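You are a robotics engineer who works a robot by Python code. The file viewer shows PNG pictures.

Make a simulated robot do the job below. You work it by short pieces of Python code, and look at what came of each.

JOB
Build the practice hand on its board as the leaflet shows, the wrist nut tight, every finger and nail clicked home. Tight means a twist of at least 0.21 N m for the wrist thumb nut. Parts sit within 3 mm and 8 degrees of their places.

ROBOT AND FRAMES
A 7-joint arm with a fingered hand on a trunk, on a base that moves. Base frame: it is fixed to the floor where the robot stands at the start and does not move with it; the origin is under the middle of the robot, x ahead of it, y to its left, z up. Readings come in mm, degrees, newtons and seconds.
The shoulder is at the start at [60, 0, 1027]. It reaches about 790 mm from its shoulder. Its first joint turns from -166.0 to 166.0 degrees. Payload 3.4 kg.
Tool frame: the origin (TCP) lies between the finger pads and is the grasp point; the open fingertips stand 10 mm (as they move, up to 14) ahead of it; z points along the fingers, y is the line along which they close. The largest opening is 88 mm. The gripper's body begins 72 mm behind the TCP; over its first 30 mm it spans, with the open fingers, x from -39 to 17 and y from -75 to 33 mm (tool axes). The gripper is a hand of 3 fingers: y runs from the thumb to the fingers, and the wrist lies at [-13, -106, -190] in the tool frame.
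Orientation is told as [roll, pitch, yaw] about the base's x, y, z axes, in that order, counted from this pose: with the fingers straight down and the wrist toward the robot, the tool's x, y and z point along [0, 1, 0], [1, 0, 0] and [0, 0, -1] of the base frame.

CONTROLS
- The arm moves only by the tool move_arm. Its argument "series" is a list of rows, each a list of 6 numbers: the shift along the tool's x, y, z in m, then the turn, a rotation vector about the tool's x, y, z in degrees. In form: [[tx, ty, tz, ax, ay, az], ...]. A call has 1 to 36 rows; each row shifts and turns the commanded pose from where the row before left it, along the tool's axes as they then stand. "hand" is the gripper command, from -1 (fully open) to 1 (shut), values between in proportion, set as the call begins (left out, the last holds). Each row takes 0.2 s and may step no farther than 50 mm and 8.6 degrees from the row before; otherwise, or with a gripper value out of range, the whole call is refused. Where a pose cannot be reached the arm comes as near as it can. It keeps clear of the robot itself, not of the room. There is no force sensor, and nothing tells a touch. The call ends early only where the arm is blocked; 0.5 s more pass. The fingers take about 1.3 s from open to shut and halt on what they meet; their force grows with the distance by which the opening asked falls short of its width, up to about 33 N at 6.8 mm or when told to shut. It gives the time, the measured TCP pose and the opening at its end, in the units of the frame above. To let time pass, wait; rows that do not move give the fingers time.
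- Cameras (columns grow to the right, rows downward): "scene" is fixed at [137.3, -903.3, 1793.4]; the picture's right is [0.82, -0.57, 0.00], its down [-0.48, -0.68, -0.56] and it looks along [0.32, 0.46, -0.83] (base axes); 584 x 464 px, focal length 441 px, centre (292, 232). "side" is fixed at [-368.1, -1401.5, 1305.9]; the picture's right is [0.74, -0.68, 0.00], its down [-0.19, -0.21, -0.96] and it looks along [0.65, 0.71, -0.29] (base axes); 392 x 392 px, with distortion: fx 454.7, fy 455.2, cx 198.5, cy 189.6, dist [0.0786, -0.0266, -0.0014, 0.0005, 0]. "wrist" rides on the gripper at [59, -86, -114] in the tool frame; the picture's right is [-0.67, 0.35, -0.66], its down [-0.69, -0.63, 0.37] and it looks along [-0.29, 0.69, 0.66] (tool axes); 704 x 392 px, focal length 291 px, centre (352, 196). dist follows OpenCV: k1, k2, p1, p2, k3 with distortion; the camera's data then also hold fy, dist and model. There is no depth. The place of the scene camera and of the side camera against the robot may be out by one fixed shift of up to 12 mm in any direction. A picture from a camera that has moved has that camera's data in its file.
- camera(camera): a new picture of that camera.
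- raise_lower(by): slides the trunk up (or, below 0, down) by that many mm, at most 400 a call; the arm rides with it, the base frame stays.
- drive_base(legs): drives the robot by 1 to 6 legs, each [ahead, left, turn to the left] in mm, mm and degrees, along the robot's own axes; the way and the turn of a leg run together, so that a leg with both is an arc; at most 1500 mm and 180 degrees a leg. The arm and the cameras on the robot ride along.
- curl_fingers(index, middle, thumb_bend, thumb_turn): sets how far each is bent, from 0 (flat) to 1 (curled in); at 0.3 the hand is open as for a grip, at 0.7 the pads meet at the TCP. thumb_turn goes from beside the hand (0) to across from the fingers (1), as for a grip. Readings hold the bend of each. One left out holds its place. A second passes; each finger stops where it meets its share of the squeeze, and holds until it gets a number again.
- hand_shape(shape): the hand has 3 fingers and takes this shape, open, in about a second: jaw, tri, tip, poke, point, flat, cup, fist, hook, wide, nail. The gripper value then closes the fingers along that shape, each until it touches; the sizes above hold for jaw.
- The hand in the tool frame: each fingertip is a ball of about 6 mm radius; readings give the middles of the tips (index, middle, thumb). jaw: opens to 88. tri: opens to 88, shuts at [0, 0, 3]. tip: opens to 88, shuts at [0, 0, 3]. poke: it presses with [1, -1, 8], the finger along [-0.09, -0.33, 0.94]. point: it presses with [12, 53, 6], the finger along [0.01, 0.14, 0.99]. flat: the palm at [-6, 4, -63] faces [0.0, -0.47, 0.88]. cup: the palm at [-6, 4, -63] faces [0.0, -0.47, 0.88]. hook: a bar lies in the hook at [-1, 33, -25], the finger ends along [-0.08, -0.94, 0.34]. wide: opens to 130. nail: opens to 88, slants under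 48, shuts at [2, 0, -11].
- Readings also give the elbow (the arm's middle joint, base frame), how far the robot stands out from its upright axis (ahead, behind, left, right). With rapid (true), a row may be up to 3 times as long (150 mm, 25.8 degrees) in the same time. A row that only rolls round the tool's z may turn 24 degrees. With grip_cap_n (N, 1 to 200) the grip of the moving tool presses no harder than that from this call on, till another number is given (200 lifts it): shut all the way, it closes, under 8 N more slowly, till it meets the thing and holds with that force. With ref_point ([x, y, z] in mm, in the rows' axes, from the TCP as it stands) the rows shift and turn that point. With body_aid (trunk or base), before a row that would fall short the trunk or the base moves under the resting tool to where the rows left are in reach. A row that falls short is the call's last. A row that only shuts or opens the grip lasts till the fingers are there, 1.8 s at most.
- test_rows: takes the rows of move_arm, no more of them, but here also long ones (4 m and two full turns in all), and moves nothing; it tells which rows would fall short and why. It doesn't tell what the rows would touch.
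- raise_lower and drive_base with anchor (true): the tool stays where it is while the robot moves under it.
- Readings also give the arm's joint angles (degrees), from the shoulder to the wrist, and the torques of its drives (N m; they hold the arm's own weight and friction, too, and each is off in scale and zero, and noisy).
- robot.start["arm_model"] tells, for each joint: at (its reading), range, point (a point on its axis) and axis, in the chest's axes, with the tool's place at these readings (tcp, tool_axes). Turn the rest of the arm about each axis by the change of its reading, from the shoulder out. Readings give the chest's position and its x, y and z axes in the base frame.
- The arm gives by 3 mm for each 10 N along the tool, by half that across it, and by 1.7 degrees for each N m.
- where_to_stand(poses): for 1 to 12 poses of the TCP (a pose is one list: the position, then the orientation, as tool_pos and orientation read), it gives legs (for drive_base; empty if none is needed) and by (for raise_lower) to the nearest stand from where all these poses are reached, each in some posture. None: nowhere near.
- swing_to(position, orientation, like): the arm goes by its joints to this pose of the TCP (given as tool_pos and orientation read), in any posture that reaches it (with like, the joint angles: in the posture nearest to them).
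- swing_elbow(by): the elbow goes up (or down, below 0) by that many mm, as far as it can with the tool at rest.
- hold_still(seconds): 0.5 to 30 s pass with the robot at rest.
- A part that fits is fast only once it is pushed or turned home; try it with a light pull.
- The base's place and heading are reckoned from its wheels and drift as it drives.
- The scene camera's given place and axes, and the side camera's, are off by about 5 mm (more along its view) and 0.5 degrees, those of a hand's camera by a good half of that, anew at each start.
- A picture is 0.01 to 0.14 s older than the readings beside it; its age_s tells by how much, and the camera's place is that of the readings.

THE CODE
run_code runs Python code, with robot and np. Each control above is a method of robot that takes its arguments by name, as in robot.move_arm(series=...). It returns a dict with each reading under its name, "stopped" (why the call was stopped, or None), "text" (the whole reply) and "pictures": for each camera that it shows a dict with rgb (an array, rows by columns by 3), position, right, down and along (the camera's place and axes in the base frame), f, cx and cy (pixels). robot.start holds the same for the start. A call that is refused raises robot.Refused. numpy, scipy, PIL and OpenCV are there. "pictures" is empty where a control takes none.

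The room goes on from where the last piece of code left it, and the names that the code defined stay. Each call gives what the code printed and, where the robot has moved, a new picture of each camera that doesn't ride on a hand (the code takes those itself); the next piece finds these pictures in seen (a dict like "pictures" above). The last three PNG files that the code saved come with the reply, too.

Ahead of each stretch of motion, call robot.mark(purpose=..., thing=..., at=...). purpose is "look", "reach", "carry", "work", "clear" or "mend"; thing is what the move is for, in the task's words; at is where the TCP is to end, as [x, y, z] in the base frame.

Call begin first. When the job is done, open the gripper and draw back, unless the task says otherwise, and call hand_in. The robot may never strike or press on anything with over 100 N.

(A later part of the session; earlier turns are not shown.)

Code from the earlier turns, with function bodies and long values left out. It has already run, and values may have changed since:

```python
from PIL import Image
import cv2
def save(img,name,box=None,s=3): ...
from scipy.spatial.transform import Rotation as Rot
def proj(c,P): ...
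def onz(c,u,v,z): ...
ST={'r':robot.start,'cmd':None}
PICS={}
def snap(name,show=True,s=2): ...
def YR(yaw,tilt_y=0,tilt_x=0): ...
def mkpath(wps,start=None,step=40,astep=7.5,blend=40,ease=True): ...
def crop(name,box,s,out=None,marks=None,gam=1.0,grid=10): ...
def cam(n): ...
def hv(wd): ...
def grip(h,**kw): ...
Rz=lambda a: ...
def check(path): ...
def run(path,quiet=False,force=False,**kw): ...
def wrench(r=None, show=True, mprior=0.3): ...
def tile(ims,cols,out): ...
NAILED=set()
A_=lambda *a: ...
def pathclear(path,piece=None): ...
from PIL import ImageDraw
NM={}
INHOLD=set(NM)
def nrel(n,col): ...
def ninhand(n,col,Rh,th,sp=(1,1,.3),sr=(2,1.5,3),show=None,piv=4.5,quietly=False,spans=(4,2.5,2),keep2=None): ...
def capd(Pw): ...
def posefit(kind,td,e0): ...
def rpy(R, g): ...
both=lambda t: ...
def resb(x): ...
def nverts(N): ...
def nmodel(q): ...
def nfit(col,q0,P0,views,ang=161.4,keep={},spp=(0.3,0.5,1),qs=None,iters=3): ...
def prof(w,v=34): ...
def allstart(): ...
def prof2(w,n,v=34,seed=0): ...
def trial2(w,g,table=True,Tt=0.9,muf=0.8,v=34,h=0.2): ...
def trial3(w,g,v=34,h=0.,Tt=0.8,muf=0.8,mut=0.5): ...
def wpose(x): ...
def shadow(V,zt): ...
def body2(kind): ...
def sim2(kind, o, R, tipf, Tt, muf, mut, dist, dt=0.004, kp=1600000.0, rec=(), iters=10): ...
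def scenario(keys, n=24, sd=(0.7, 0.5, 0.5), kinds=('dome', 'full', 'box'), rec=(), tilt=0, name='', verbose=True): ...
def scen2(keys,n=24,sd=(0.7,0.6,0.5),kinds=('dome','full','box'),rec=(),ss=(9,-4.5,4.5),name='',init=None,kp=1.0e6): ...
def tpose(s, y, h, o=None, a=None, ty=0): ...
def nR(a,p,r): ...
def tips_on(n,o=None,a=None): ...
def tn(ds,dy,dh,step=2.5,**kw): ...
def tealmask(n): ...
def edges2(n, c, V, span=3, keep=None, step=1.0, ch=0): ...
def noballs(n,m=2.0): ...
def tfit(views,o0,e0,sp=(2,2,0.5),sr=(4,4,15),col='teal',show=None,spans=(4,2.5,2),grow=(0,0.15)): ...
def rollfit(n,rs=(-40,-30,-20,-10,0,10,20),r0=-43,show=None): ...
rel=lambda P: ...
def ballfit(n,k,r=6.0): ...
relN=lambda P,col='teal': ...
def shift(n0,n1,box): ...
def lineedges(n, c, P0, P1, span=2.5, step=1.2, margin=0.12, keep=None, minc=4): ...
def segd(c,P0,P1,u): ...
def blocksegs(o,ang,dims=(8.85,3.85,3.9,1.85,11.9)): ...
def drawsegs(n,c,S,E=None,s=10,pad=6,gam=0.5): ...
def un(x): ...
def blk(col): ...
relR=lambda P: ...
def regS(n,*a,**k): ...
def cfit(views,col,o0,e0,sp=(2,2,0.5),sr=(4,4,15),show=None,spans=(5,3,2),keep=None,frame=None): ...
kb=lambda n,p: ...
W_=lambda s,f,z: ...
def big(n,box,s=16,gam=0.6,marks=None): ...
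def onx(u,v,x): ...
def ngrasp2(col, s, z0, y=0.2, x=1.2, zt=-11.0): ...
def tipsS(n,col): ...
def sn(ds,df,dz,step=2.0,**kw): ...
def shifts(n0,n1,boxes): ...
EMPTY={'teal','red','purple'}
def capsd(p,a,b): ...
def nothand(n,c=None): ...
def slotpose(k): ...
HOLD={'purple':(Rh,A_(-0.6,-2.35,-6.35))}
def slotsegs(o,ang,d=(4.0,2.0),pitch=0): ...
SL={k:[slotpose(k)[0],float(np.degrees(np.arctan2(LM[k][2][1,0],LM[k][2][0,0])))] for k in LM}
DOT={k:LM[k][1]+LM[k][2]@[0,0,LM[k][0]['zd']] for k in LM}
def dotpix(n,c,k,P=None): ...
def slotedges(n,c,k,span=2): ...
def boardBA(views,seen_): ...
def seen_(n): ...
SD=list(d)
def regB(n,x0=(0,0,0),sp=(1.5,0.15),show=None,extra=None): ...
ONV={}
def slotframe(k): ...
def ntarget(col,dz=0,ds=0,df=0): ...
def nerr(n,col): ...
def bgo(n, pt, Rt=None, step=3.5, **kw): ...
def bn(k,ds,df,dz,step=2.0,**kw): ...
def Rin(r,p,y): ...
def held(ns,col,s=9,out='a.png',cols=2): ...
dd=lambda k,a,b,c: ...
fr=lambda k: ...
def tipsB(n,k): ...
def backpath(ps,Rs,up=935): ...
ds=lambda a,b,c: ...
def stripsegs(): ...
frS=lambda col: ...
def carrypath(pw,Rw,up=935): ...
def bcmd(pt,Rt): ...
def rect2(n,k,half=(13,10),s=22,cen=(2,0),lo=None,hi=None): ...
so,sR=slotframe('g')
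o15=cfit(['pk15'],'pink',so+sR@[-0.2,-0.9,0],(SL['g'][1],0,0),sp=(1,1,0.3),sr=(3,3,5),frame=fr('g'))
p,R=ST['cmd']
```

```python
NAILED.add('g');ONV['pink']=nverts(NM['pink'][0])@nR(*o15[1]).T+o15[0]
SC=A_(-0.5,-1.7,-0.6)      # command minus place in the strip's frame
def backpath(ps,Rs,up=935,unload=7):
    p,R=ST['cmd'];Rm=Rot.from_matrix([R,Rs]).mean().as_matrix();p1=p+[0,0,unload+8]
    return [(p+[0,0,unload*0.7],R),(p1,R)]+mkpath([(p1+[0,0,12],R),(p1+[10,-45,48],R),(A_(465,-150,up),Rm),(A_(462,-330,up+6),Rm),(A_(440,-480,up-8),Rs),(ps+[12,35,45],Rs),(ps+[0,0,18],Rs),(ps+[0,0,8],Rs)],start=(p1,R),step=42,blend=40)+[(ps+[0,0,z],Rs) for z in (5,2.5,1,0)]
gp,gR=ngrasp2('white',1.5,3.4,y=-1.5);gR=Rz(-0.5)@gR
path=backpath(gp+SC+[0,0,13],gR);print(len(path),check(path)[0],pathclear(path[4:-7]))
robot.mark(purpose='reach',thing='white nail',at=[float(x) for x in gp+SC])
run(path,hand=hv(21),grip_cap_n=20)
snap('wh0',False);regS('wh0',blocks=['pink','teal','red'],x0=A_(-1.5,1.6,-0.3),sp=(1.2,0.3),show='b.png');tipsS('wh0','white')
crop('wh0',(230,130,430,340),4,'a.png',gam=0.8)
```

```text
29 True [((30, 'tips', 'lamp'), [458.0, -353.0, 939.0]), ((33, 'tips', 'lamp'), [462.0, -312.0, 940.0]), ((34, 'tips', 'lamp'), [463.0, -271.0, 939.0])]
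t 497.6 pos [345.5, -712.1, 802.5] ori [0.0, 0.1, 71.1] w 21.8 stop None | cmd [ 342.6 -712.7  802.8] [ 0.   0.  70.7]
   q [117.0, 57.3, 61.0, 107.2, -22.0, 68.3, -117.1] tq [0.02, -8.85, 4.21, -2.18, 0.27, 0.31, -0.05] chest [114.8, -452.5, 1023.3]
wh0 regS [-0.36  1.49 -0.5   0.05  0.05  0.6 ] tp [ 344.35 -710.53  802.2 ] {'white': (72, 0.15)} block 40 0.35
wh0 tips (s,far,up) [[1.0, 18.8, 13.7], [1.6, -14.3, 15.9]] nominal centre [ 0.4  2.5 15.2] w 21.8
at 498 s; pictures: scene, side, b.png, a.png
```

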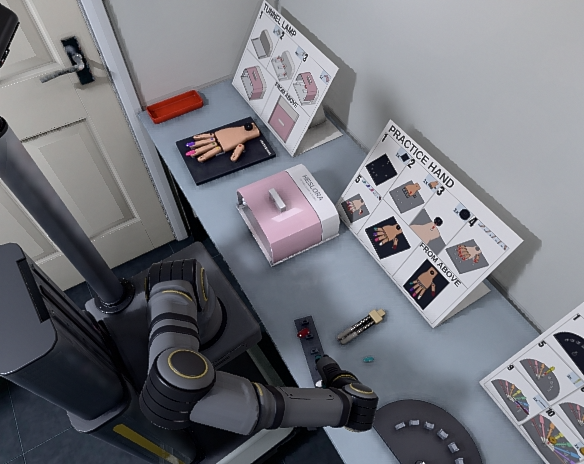

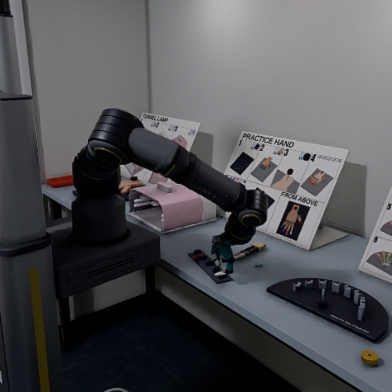

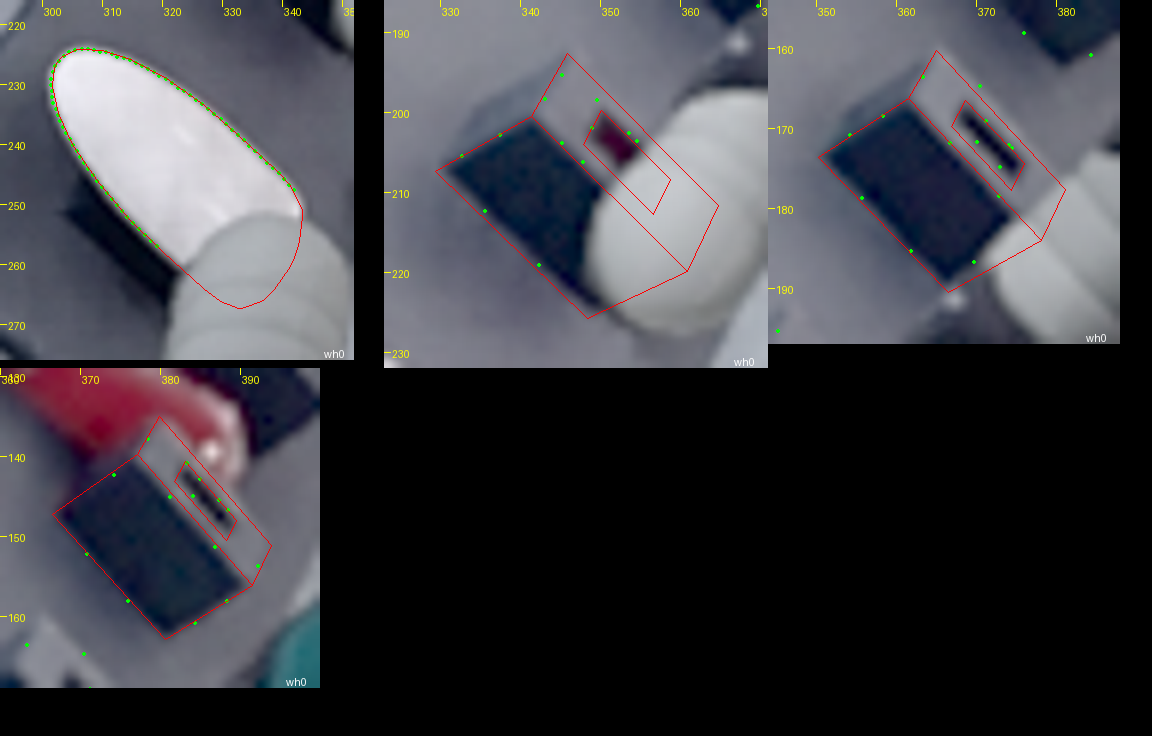

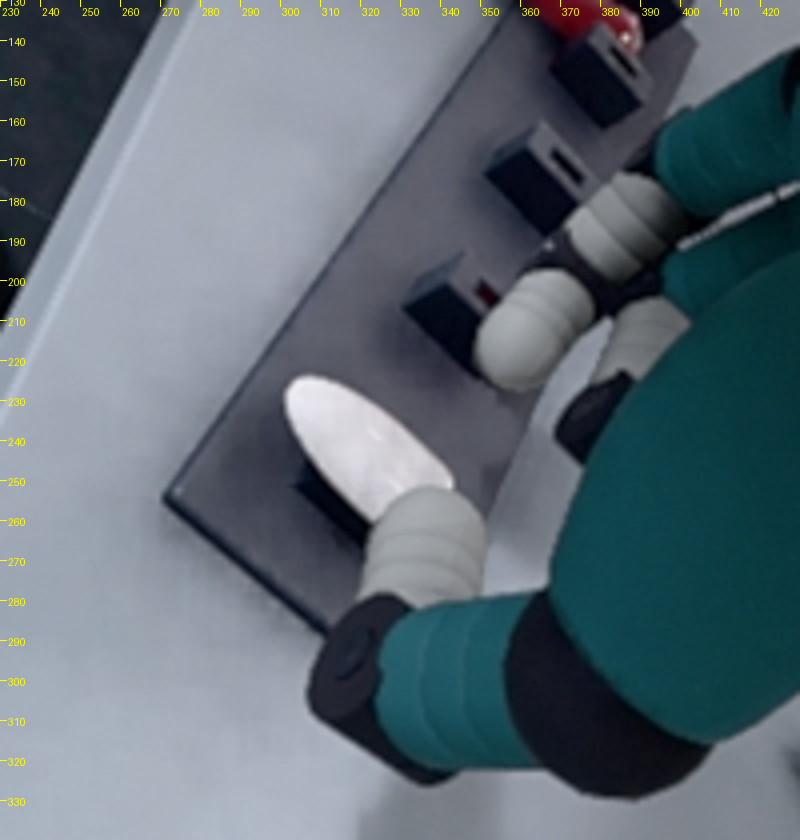

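```python
sn(0.7,-0.6,-12.2,step=4)
def whreg(n): regS(n,blocks=['pink','teal','red'],x0=A_(-0.8,1.5,-0.4),sp=(1.2,0.3));return tipsS(n,'white')
snap('wh1',False);t=whreg('wh1')
if abs(t[0]-1.5)<1.6 and abs(t[1]-1.7)<1.3 and 2.6<t[2]<4.0:
    grip(1,grip_cap_n=3);wrench()
    snap('wh2',False);whreg('wh2');Rh4,th4=nrel('wh2','white');a=ninhand('wh2','white',Rh4,th4,sp=(1,1,.2),sr=(6,3,4))
    tile([crop(n,(290,195,385,290),8,gam=0.9) for n in ['wh1','wh2']],2,'a.png')
```

```text
t 498.9 pos [344.6, -713.2, 790.2] ori [0.0, 0.1, 71.1] w 21.8 stop None | cmd [ 341.7 -713.   790.6] [ 0.   0.  70.7]
   q [116.3, 58.6, 59.4, 107.1, -23.0, 67.1, -117.5] tq [-0.37, -8.17, 4.18, -2.22, 0.25, 0.21, -0.04] chest [114.7, -452.5, 1023.3]
wh1 regS [-0.35  1.82 -0.58  0.26  0.15  0.72] tp [ 343.07 -710.3   790.04] {'white': (90, 0.2)} block 37 0.22
wh1 tips (s,far,up) [[2.3, 18.6, 1.6], [2.8, -14.5, 3.7]] nominal centre [1.7 2.3 3. ] w 21.8
t 500.3 pos [343.3, -712.4, 791.4] ori [0.0, 0.1, 71.1] w 6.7 stop None | cmd [ 341.7 -713.   790.6] [ 0.   0.  70.7]
   q [116.4, 58.5, 59.5, 107.1, -22.9, 67.1, -117.5] tq [-0.05, -8.56, 3.72, -2.49, 0.0, 0.13, -0.04] chest [114.7, -452.4, 1023.4]
   tips [[2.6, 6.7, -9.6], [-7.2, -3.4, -43.1], [2.5, -13.6, -11.5]] bend [0.75, 0.96, 0.5, 1.0]
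   F [-0.6 -0.7 -1.8] Mz 0.01 +- 0.06 resid [ 0.34 -0.01 -0.58 -0.05 -0.31 -0.12 -0.03]
wh2 regS [ 0.71  2.48 -1.16  0.09  0.11  0.74] tp [ 343.63 -708.79  790.51] {'white': (79, 0.38)} block 33 0.27
wh2 tips (s,far,up) [[3.1, 10.4, 2.1], [2.9, -9.9, 4.0]] nominal centre [1.6 3.9 3.5] w 6.7
wh2 nail origin in tool [-0.65 -3.41 -7.49] rpy [-0.01  0.15 -0.45] tips in nail frame [[3.3, -10.1, 2.1], [-6.6, -0.1, 35.6], [3.1, 10.2, 4.0]]
wh2 nail in hand dx [ 0.11 -0.16  0.01  1.78  1.34  0.45  0.06] N 81 rms 0.29 origin [-0.55 -3.23 -7.61] rpy [1.78 1.48 0.02]
at 500 s; pictures: scene, side, a.png
```

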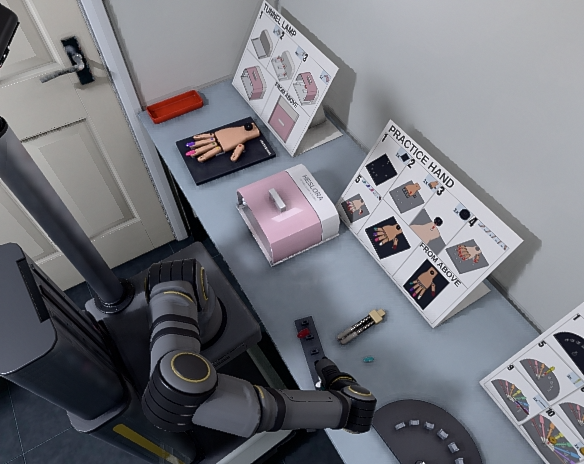

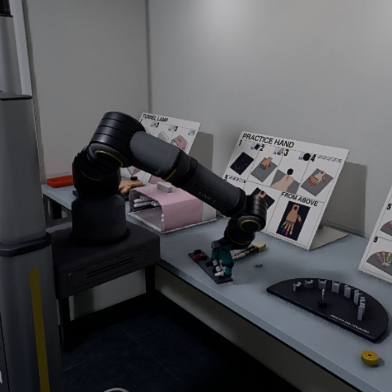

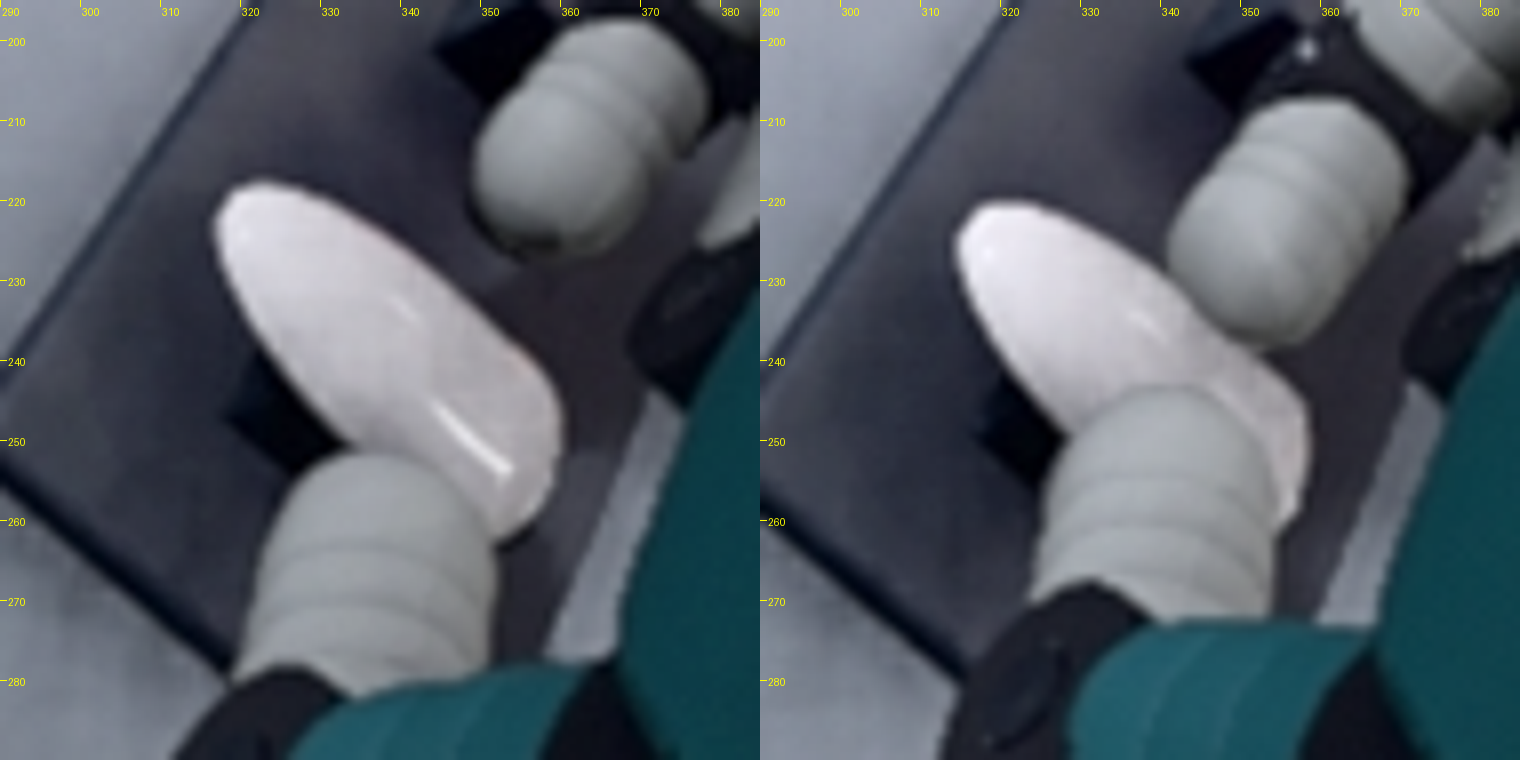

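```python
import inspect
print(a)
save(PICS['wh2']['rgb'],'a.png',None,2)
```

```text
(array([[ 1.,  0.,  0.],
       [-0., -1.,  0.],
       [ 0., -0., -1.]]), array([-0.6, -3.2, -7.6]))
at 500 s; pictures: a.png
```

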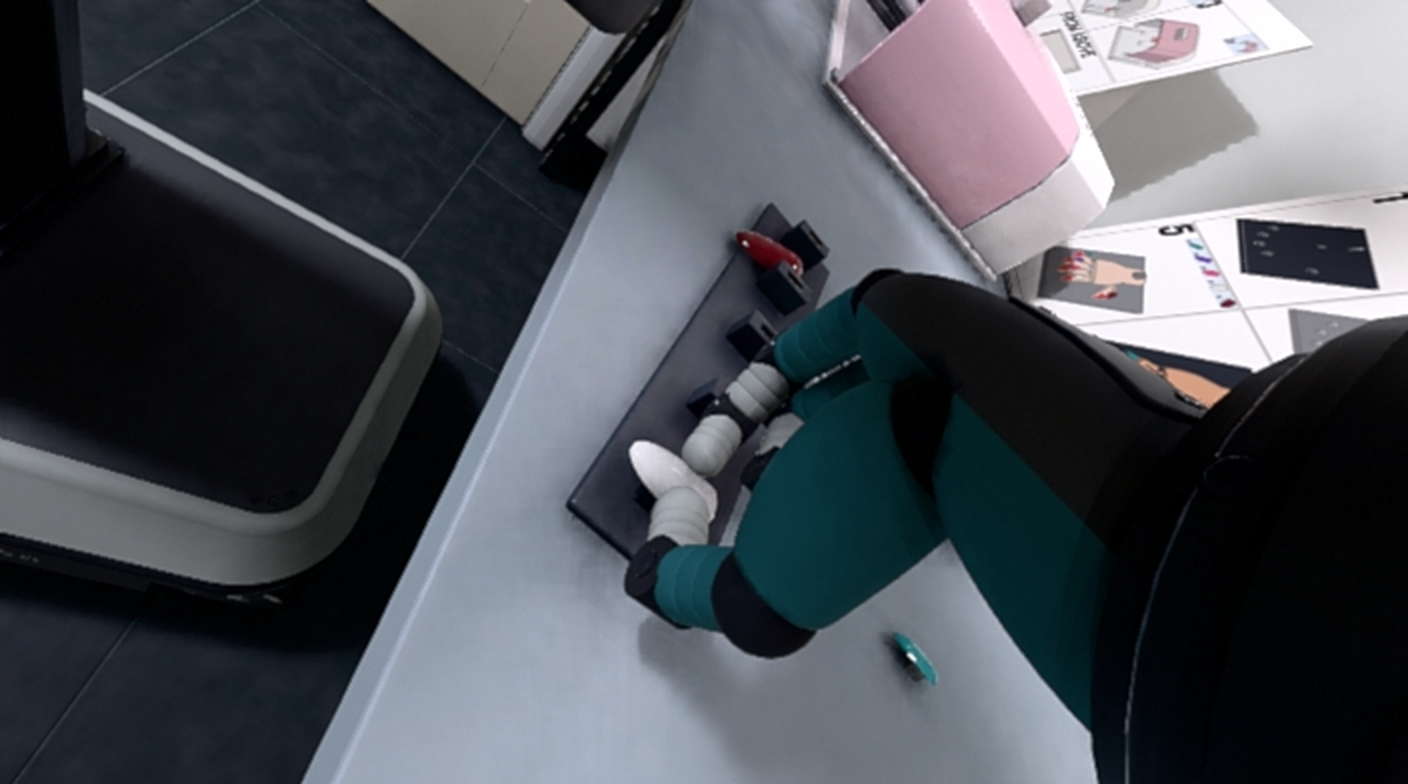

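```python
HOLD['white']=(a[0],a[1]+A_(0.2,-0.85,0))
pw,Rw=bcmd(*ntarget('white',19))
robot.mark(purpose='carry',thing='white nail to the index finger',at=[float(v) for v in pw.round(0)])
sn(0,0,2.8);wrench();snap('wh3',show=False)
shifts('wh2','wh3',{'nailtip':(310,216,335,242),'strip':(280,240,305,265),'red':(362,108,400,140)})
tile([Image.fromarray(PICS[n]['rgb'][195:285,280:390]).resize((770,630),Image.BICUBIC) for n in ['wh2','wh3']],2,'a.png')
```

```text
t 501.3 pos [343.3, -712.8, 791.7] ori [0.0, 0.1, 71.1] w 6.2 stop None | cmd [ 341.7 -713.   793.4] [ 0.   0.  70.7]
   q [116.7, 58.3, 59.7, 107.4, -22.8, 67.2, -117.5] tq [0.14, -8.9, 4.55, -2.09, 0.37, 0.28, 0.02] chest [114.8, -452.6, 1023.3]
   F [-0.4  0.2  0.8] Mz -0.05 +- 0.06 resid [ 0.53 -0.39  0.24  0.35  0.05  0.03  0.03]
wh2 wh3 {'nailtip': (array([-0.1,  0.5]), 0.998), 'strip': (array([-1.2,  0.9]), 0.996), 'red': (array([-0.4,  1.5]), 0.985)}
at 501 s; pictures: scene, side, a.png
```

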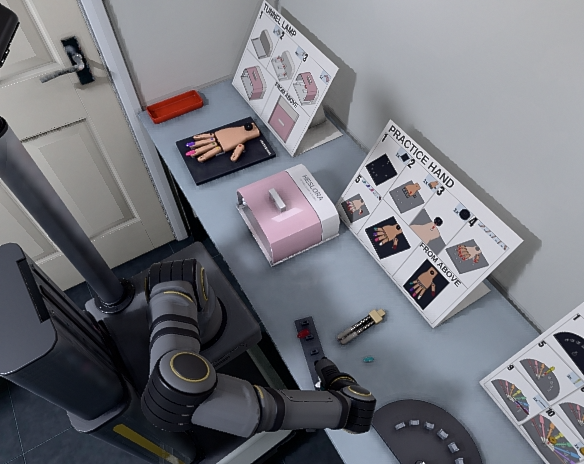

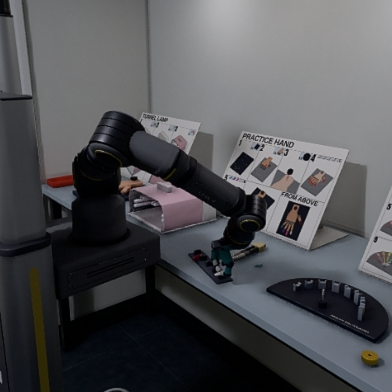

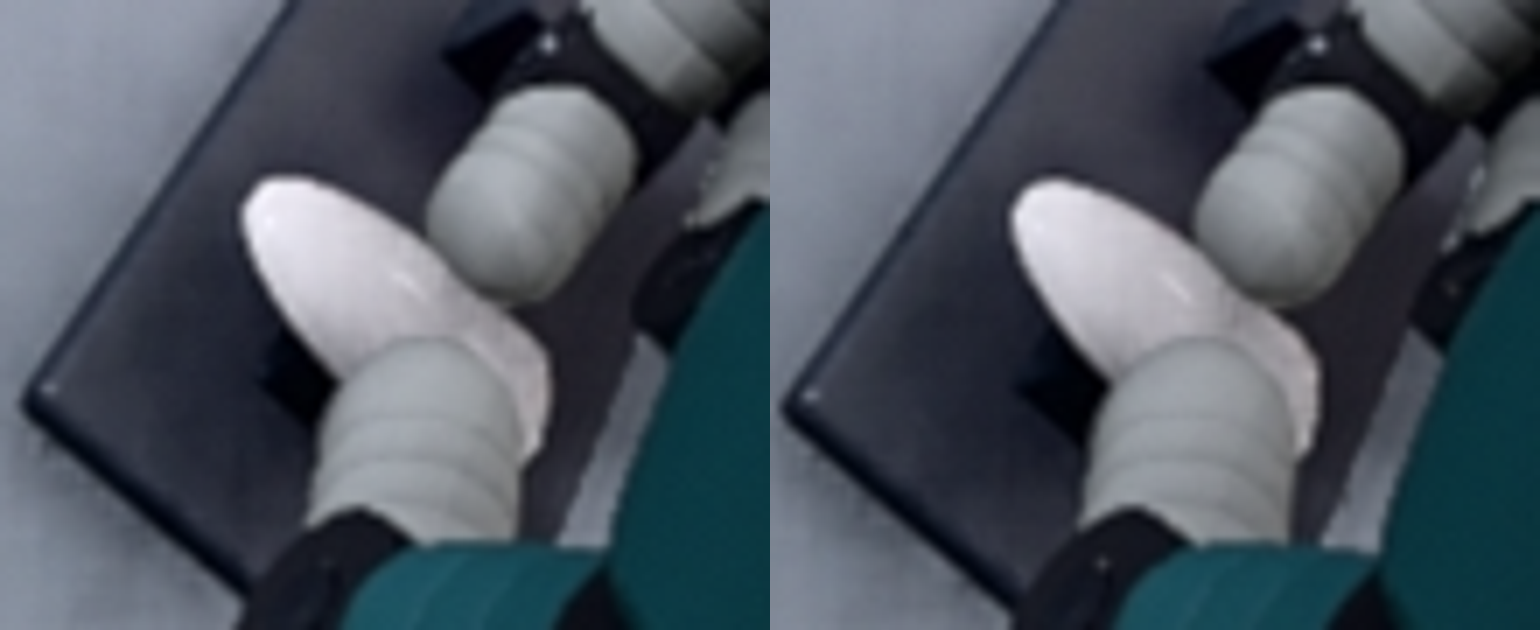

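```python
sn(0,0,3.0);wrench();snap('wh4',show=False)
shifts('wh3','wh4',{'nailtip':(310,216,335,242),'strip':(280,240,305,265),'red':(362,108,400,140)})
tile([Image.fromarray(PICS[n]['rgb'][195:285,280:390]).resize((770,630),Image.BICUBIC) for n in ['wh3','wh4']],2,'a.png')
```

```text
t 502.2 pos [343.9, -714.4, 796.2] ori [0.0, 0.1, 71.1] w 6.2 stop None | cmd [ 341.7 -713.   796.4] [ 0.   0.  70.7]
   q [116.7, 57.9, 60.1, 107.2, -22.4, 67.6, -117.5] tq [-0.51, -8.86, 4.56, -2.61, 0.38, 0.36, -0.05] chest [114.7, -452.5, 1023.3]
   F [-0.1 -0.1  1.4] Mz 0.07 +- 0.06 resid [-0.12 -0.37  0.25 -0.12  0.06  0.11 -0.04]
wh3 wh4 {'nailtip': (array([-0.1, -0.1]), 0.998), 'strip': (array([-4.9,  0.8]), 0.993), 'red': (array([-3.8,  1.8]), 0.977)}
at 502 s; pictures: scene, side, a.png
```

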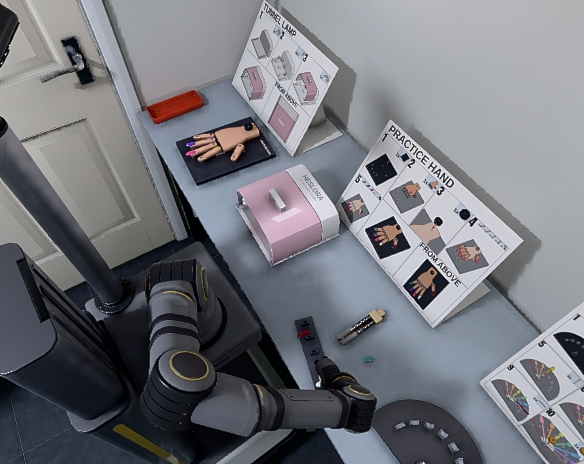

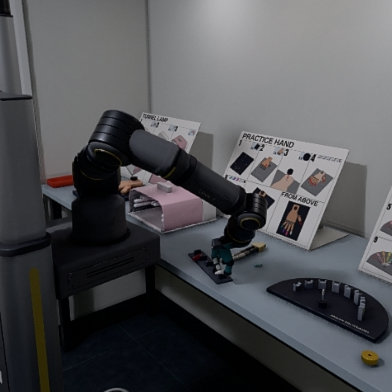

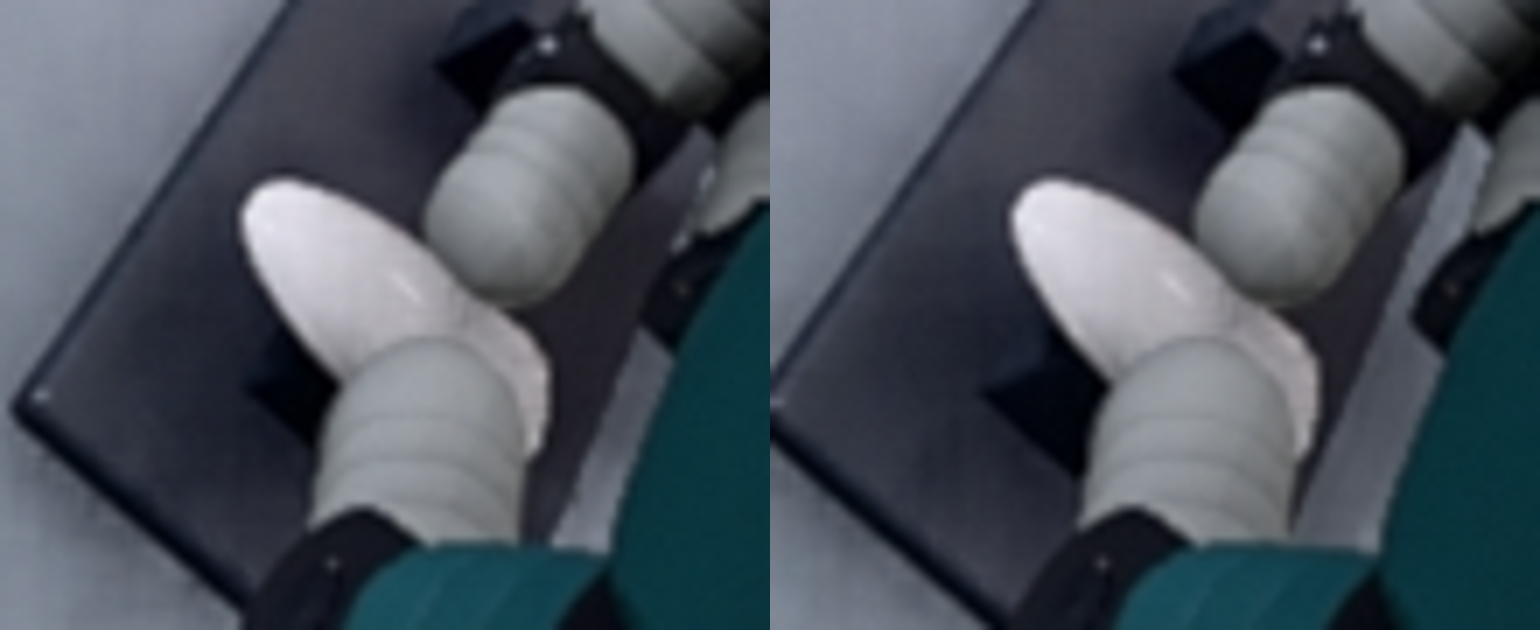

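```python
INHOLD.discard('white');EMPTY.add('white')
path=carrypath(pw,Rw)[1:]
print(len(path),check(path),pw,YR if False else '')
run(path);wrench();snap('wh5')
```

```text
24 (True, 'every row is in reach\nfingertips at the last pose, as now bent (base frame): [[436.0, 36.0, 840.0], [447.0, 25.0, 874.0], [437.0, 16.0, 842.0]]') [439.9  29.2 830.5] 
t 508.5 pos [437.9, 28.9, 829.1] ori [1.4, -1.7, 92.4] w 5.6 stop None | cmd [439.9  29.2 830.5] [ 1.5 -1.8 92. ]
   q [-24.7, 51.1, 39.1, 85.5, -2.5, 23.1, -45.3] tq [0.08, -11.56, 3.4, -4.21, 0.15, -0.29, -0.03] chest [113.8, -451.6, 1022.1]
   F [ 0.1 -0.5  0.6] Mz 0.01 +- 0.07 resid [ 0.49 -0.4   0.25  0.25 -0.02 -0.07 -0.03]
at 508 s; pictures: scene, side, wh5.png
```

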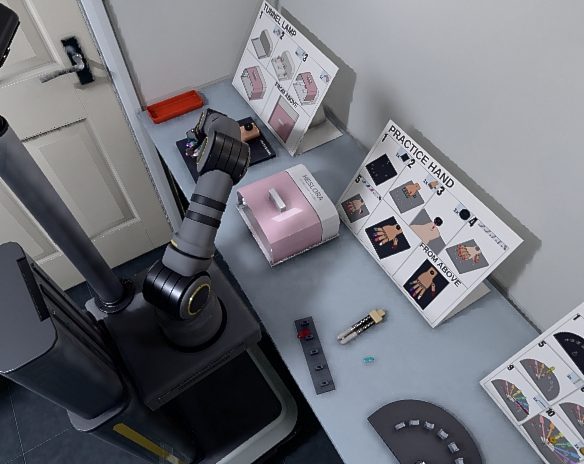

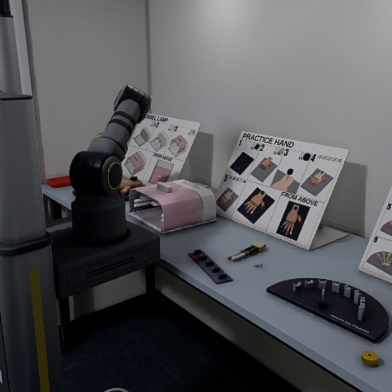

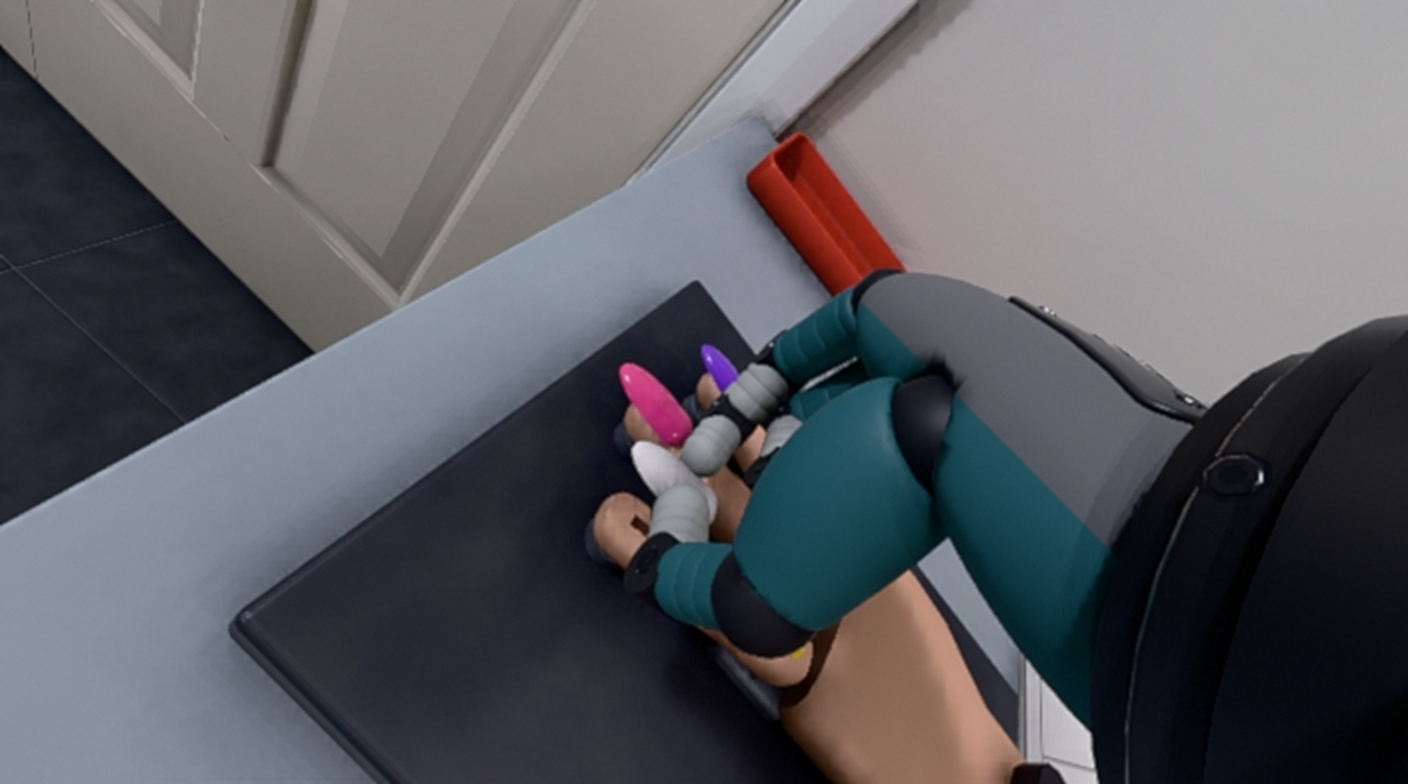

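```python
shifts('wh4','wh5',{'nailtip':(312,218,335,242)})
print(PICS['wh4']['tips'],PICS['wh5']['tips'])
regB('wh5')
b=ninhand('wh5','white',*HOLD['white'],show='a.png')
b4=ninhand('wh4','white',*HOLD['white'],show='b.png')
nerr('wh5','white')
c=cam('wh5');print({k:proj(c,SL[k][0]).round(1) for k in SL},{k:proj(c,DOT[k]).round(1) for k in DOT})
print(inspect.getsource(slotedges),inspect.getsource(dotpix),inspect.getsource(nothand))
```

```text
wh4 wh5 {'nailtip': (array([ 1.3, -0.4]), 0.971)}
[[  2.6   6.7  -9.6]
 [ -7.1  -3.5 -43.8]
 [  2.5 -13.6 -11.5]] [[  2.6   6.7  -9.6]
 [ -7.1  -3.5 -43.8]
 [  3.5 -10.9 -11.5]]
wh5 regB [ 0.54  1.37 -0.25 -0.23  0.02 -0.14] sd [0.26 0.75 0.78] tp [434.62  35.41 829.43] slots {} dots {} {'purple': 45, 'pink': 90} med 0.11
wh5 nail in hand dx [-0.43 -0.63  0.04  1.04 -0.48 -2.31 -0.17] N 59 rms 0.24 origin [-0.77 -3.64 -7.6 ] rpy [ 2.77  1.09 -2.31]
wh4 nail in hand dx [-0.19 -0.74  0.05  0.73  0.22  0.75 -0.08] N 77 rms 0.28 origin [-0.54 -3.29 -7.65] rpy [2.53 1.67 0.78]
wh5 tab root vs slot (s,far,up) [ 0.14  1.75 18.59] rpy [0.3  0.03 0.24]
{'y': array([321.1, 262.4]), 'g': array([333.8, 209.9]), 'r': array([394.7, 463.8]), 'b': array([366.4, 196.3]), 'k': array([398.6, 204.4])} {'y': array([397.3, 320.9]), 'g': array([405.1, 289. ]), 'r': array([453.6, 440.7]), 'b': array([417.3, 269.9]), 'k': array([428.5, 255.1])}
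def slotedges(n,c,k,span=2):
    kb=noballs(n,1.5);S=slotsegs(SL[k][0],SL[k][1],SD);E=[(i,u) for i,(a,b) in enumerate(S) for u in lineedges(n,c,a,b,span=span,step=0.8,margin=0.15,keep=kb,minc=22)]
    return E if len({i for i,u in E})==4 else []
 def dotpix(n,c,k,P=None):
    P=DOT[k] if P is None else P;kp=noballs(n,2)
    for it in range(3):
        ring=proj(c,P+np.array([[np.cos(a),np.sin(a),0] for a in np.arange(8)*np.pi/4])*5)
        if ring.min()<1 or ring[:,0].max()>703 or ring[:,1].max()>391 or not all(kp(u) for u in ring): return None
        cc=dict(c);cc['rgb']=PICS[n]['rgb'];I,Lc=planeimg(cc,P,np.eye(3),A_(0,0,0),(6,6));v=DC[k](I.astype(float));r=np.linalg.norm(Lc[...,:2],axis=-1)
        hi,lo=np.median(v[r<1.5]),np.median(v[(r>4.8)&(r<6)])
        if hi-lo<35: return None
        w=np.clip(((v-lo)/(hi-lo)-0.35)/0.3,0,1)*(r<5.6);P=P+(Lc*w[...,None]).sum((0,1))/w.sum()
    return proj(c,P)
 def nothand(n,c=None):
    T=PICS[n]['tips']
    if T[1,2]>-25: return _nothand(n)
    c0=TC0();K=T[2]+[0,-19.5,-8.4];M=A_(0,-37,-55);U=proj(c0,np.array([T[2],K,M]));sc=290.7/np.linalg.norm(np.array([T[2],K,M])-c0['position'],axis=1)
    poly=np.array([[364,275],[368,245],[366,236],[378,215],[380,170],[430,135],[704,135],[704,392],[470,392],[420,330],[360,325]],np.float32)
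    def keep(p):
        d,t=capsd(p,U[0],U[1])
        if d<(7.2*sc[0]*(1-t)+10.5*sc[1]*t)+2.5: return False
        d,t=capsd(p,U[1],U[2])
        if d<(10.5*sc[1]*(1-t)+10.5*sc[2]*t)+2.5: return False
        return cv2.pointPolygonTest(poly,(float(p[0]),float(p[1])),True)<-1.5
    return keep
at 508 s; pictures: a.png, b.png
```

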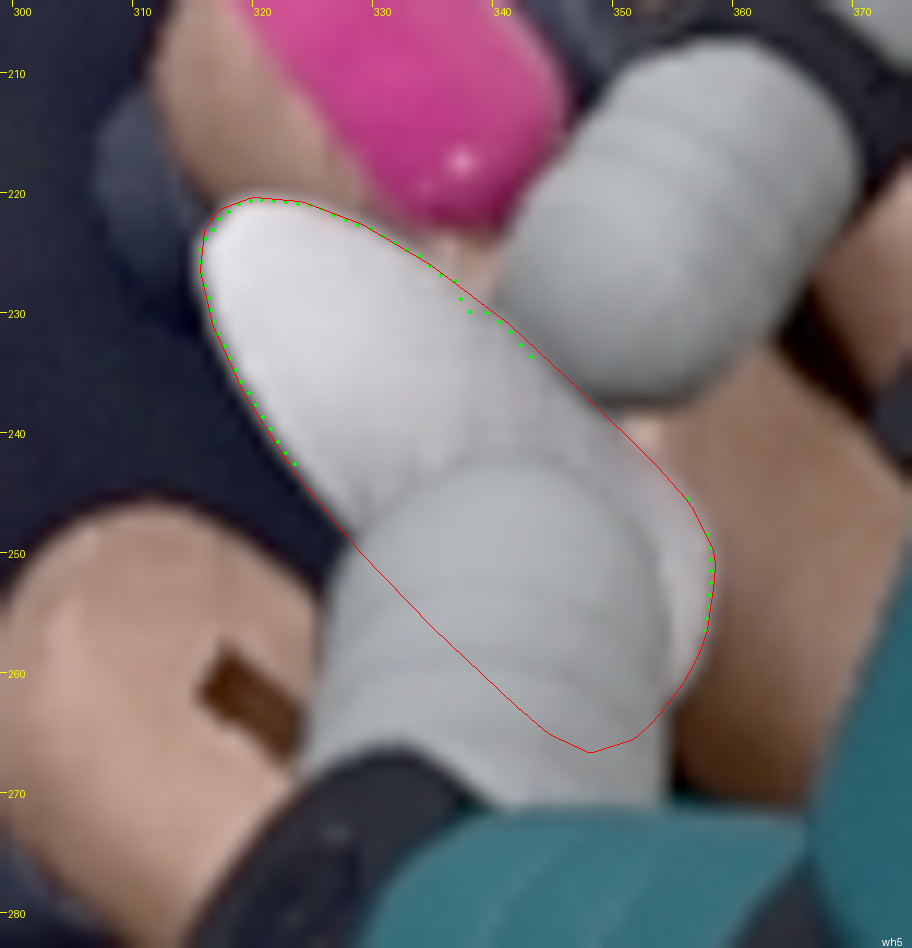

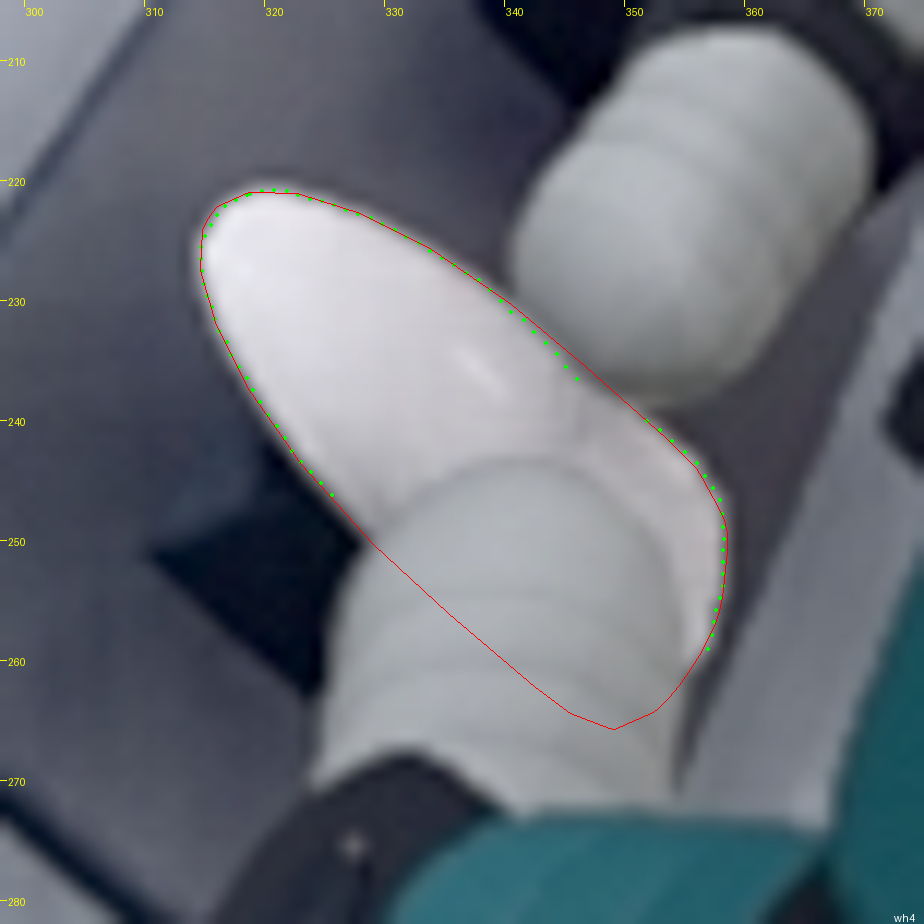

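```python
tile([Image.fromarray(PICS[n]['rgb']) for n in ['pu8','pu12','pk8','pk16','k12','wh5']],2,'a.png')
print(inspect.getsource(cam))
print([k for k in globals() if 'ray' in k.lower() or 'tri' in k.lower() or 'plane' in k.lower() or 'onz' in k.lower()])
```

```text
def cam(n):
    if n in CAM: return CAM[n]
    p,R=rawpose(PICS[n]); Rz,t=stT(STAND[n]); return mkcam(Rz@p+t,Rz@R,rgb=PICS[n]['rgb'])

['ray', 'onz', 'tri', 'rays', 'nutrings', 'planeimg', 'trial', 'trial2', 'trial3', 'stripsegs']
at 508 s; pictures: a.png
```

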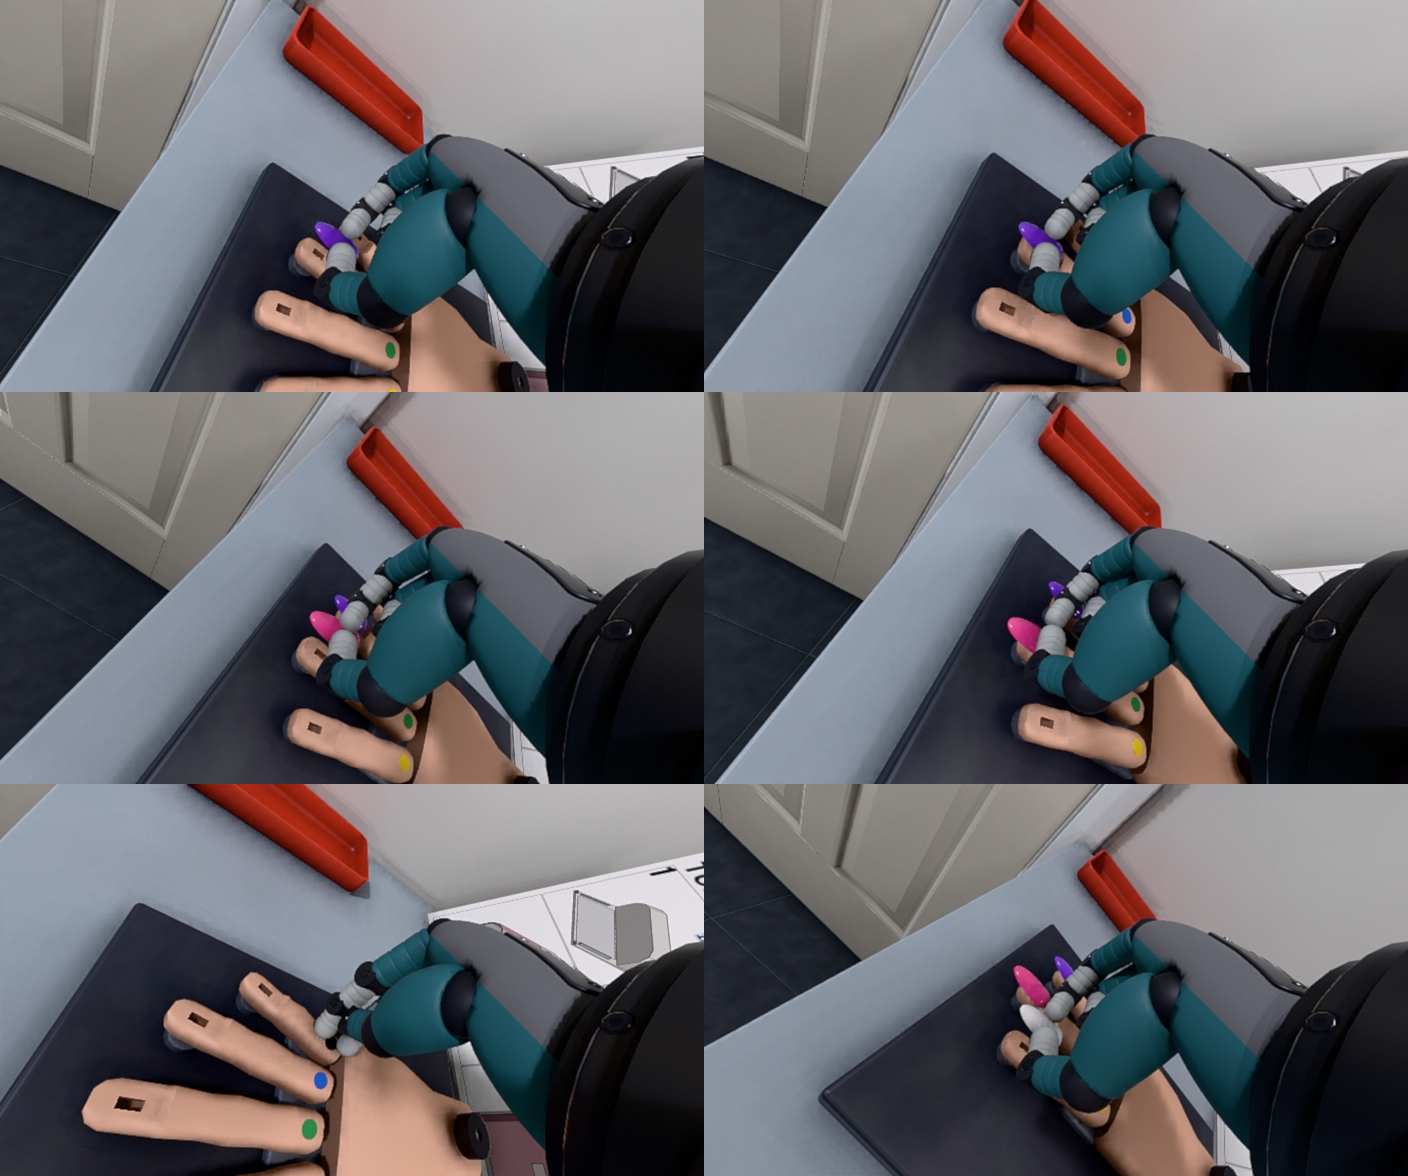

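```python
def slotedges(n,c,k,span=2,minsides=3):
    kb=noballs(n,0.5);S=slotsegs(SL[k][0],SL[k][1],SD);E=[(i,u) for i,(a,b) in enumerate(S) for u in lineedges(n,c,a,b,span=span,step=0.6,margin=0.12,keep=kb,minc=22)]
    return E if len({i for i,u in E})>=minsides else []
def drawB(n,box,s=12,ks=None):
    c=cam(n);x0,y0,x1,y1=box;im=Image.fromarray(PICS[n]['rgb'][y0:y1,x0:x1]).resize(((x1-x0)*s,(y1-y0)*s),Image.BICUBIC);d=ImageDraw.Draw(im);f=lambda u:tuple((u-[x0,y0])*s)
    for k in ks or SL:
        for a,b in slotsegs(SL[k][0],SL[k][1],SD): d.line([f(proj(c,a)),f(proj(c,b))],fill=(0,255,0))
        for i,u in slotedges(n,c,k): d.ellipse([*(np.array(f(u))-2),*(np.array(f(u))+2)],fill=(255,255,0))
    for k,V in ONV.items():
        U=proj(c,V.reshape(-1,3)).astype(np.float32);h=cv2.convexHull(U)[:,0];d.line([f(u) for u in list(h)+[h[0]]],fill=(0,255,255))
    for k in DOT: u=np.array(f(proj(c,DOT[k])));d.ellipse([*(u-3),*(u+3)],outline=(255,0,0))
    return im
regB('wh5');nerr('wh5','white');drawB('wh5',(285,165,415,345),6).save('a.png');drawB('wh5',(295,240,345,285),18).save('b.png')
```

```text
wh5 regB [ 0.54  1.37 -0.25 -0.23  0.02 -0.14] sd [0.26 0.75 0.78] tp [434.62  35.41 829.43] slots {} dots {} {'purple': 45, 'pink': 90} med 0.11
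wh5 tab root vs slot (s,far,up) [ 0.14  1.75 18.59] rpy [0.3  0.03 0.24]
at 508 s; pictures: a.png, b.png
```

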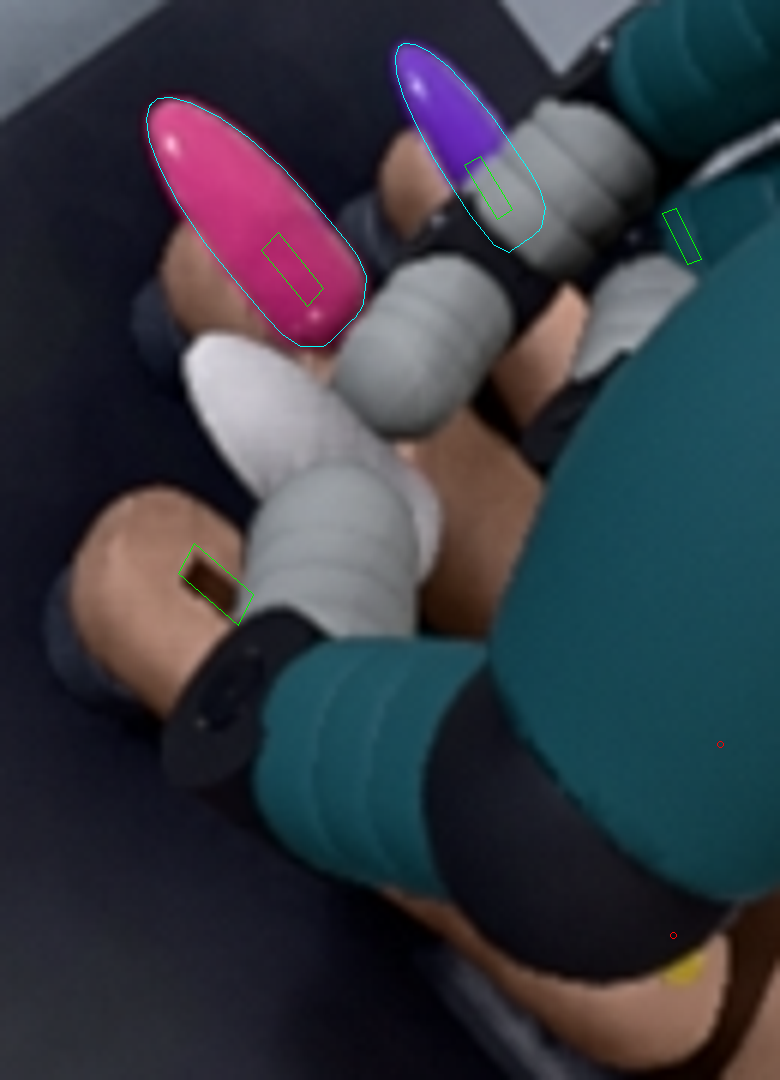

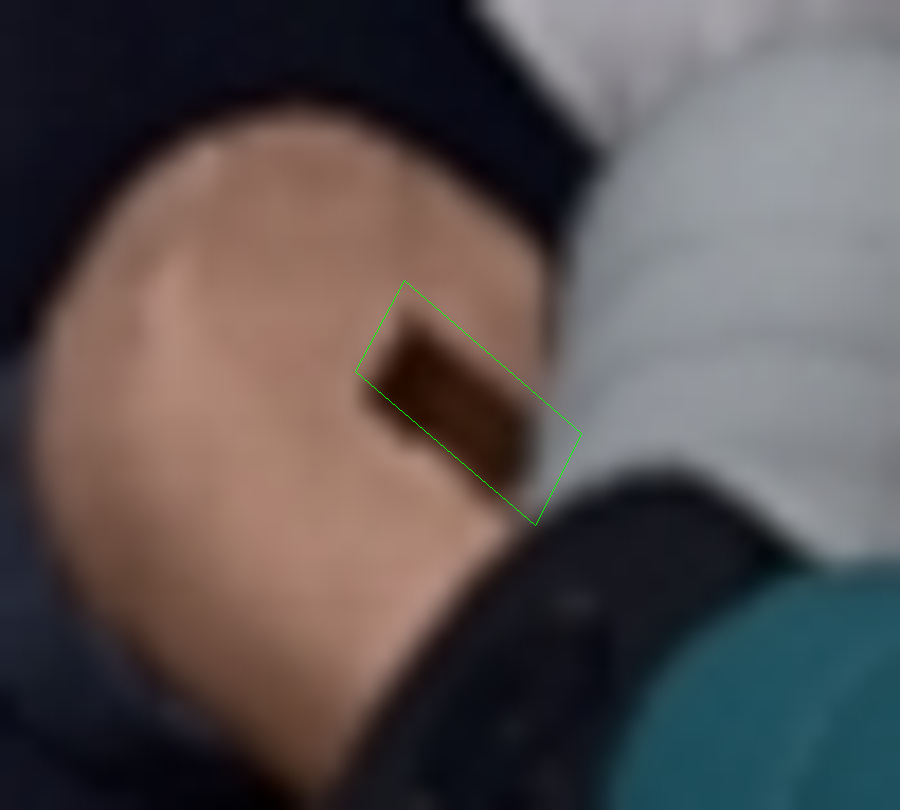

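```python
for n,us in [('wh5',[(116,315),(348,141),(186,390)]),('pk8',[(327,151),(137,390)]),('pu8',[(273,163),(152,390)])]:
    print(n,cam(n)['position'].round(0),[onz(cam(n),*u,z).round(1).tolist() for u in us for z in (783,794)])
print([ (n,cam(n)['position'].round(0).tolist()) for n in ['y5','y12','g16','r4','r11','b4','b15','k7','k12','pu24','pk16']])
```

```text
wh5 [390. -59. 945.] [[385.7, -36.1, 783.0], [386.0, -37.7, 794.0], [403.9, 172.7, 783.0], [403.0, 157.0, 794.0], [429.0, -41.2, 783.0], [426.3, -42.4, 794.0]]
pk8 [361.  -7. 947.] [[406.9, 169.6, 783.0], [403.8, 157.7, 794.0], [386.5, -11.7, 783.0], [384.8, -11.4, 794.0]]
pu8 [359.  30. 949.] [[406.7, 165.7, 783.0], [403.6, 156.7, 794.0], [390.6, 26.7, 783.0], [388.6, 26.9, 794.0]]
[('y5', [439.0, -57.0, 954.0]), ('y12', [444.0, -60.0, 983.0]), ('g16', [360.0, -17.0, 931.0]), ('r4', [552.0, -90.0, 964.0]), ('r11', [562.0, -98.0, 947.0]), ('b4', [386.0, 18.0, 948.0]), ('b15', [415.0, 11.0, 944.0]), ('k7', [378.0, 64.0, 948.0]), ('k12', [411.0, 50.0, 943.0]), ('pu24', [348.0, 38.0, 930.0]), ('pk16', [356.0, -6.0, 930.0])]
at 508 s; pictures: none, as the robot has not moved
```

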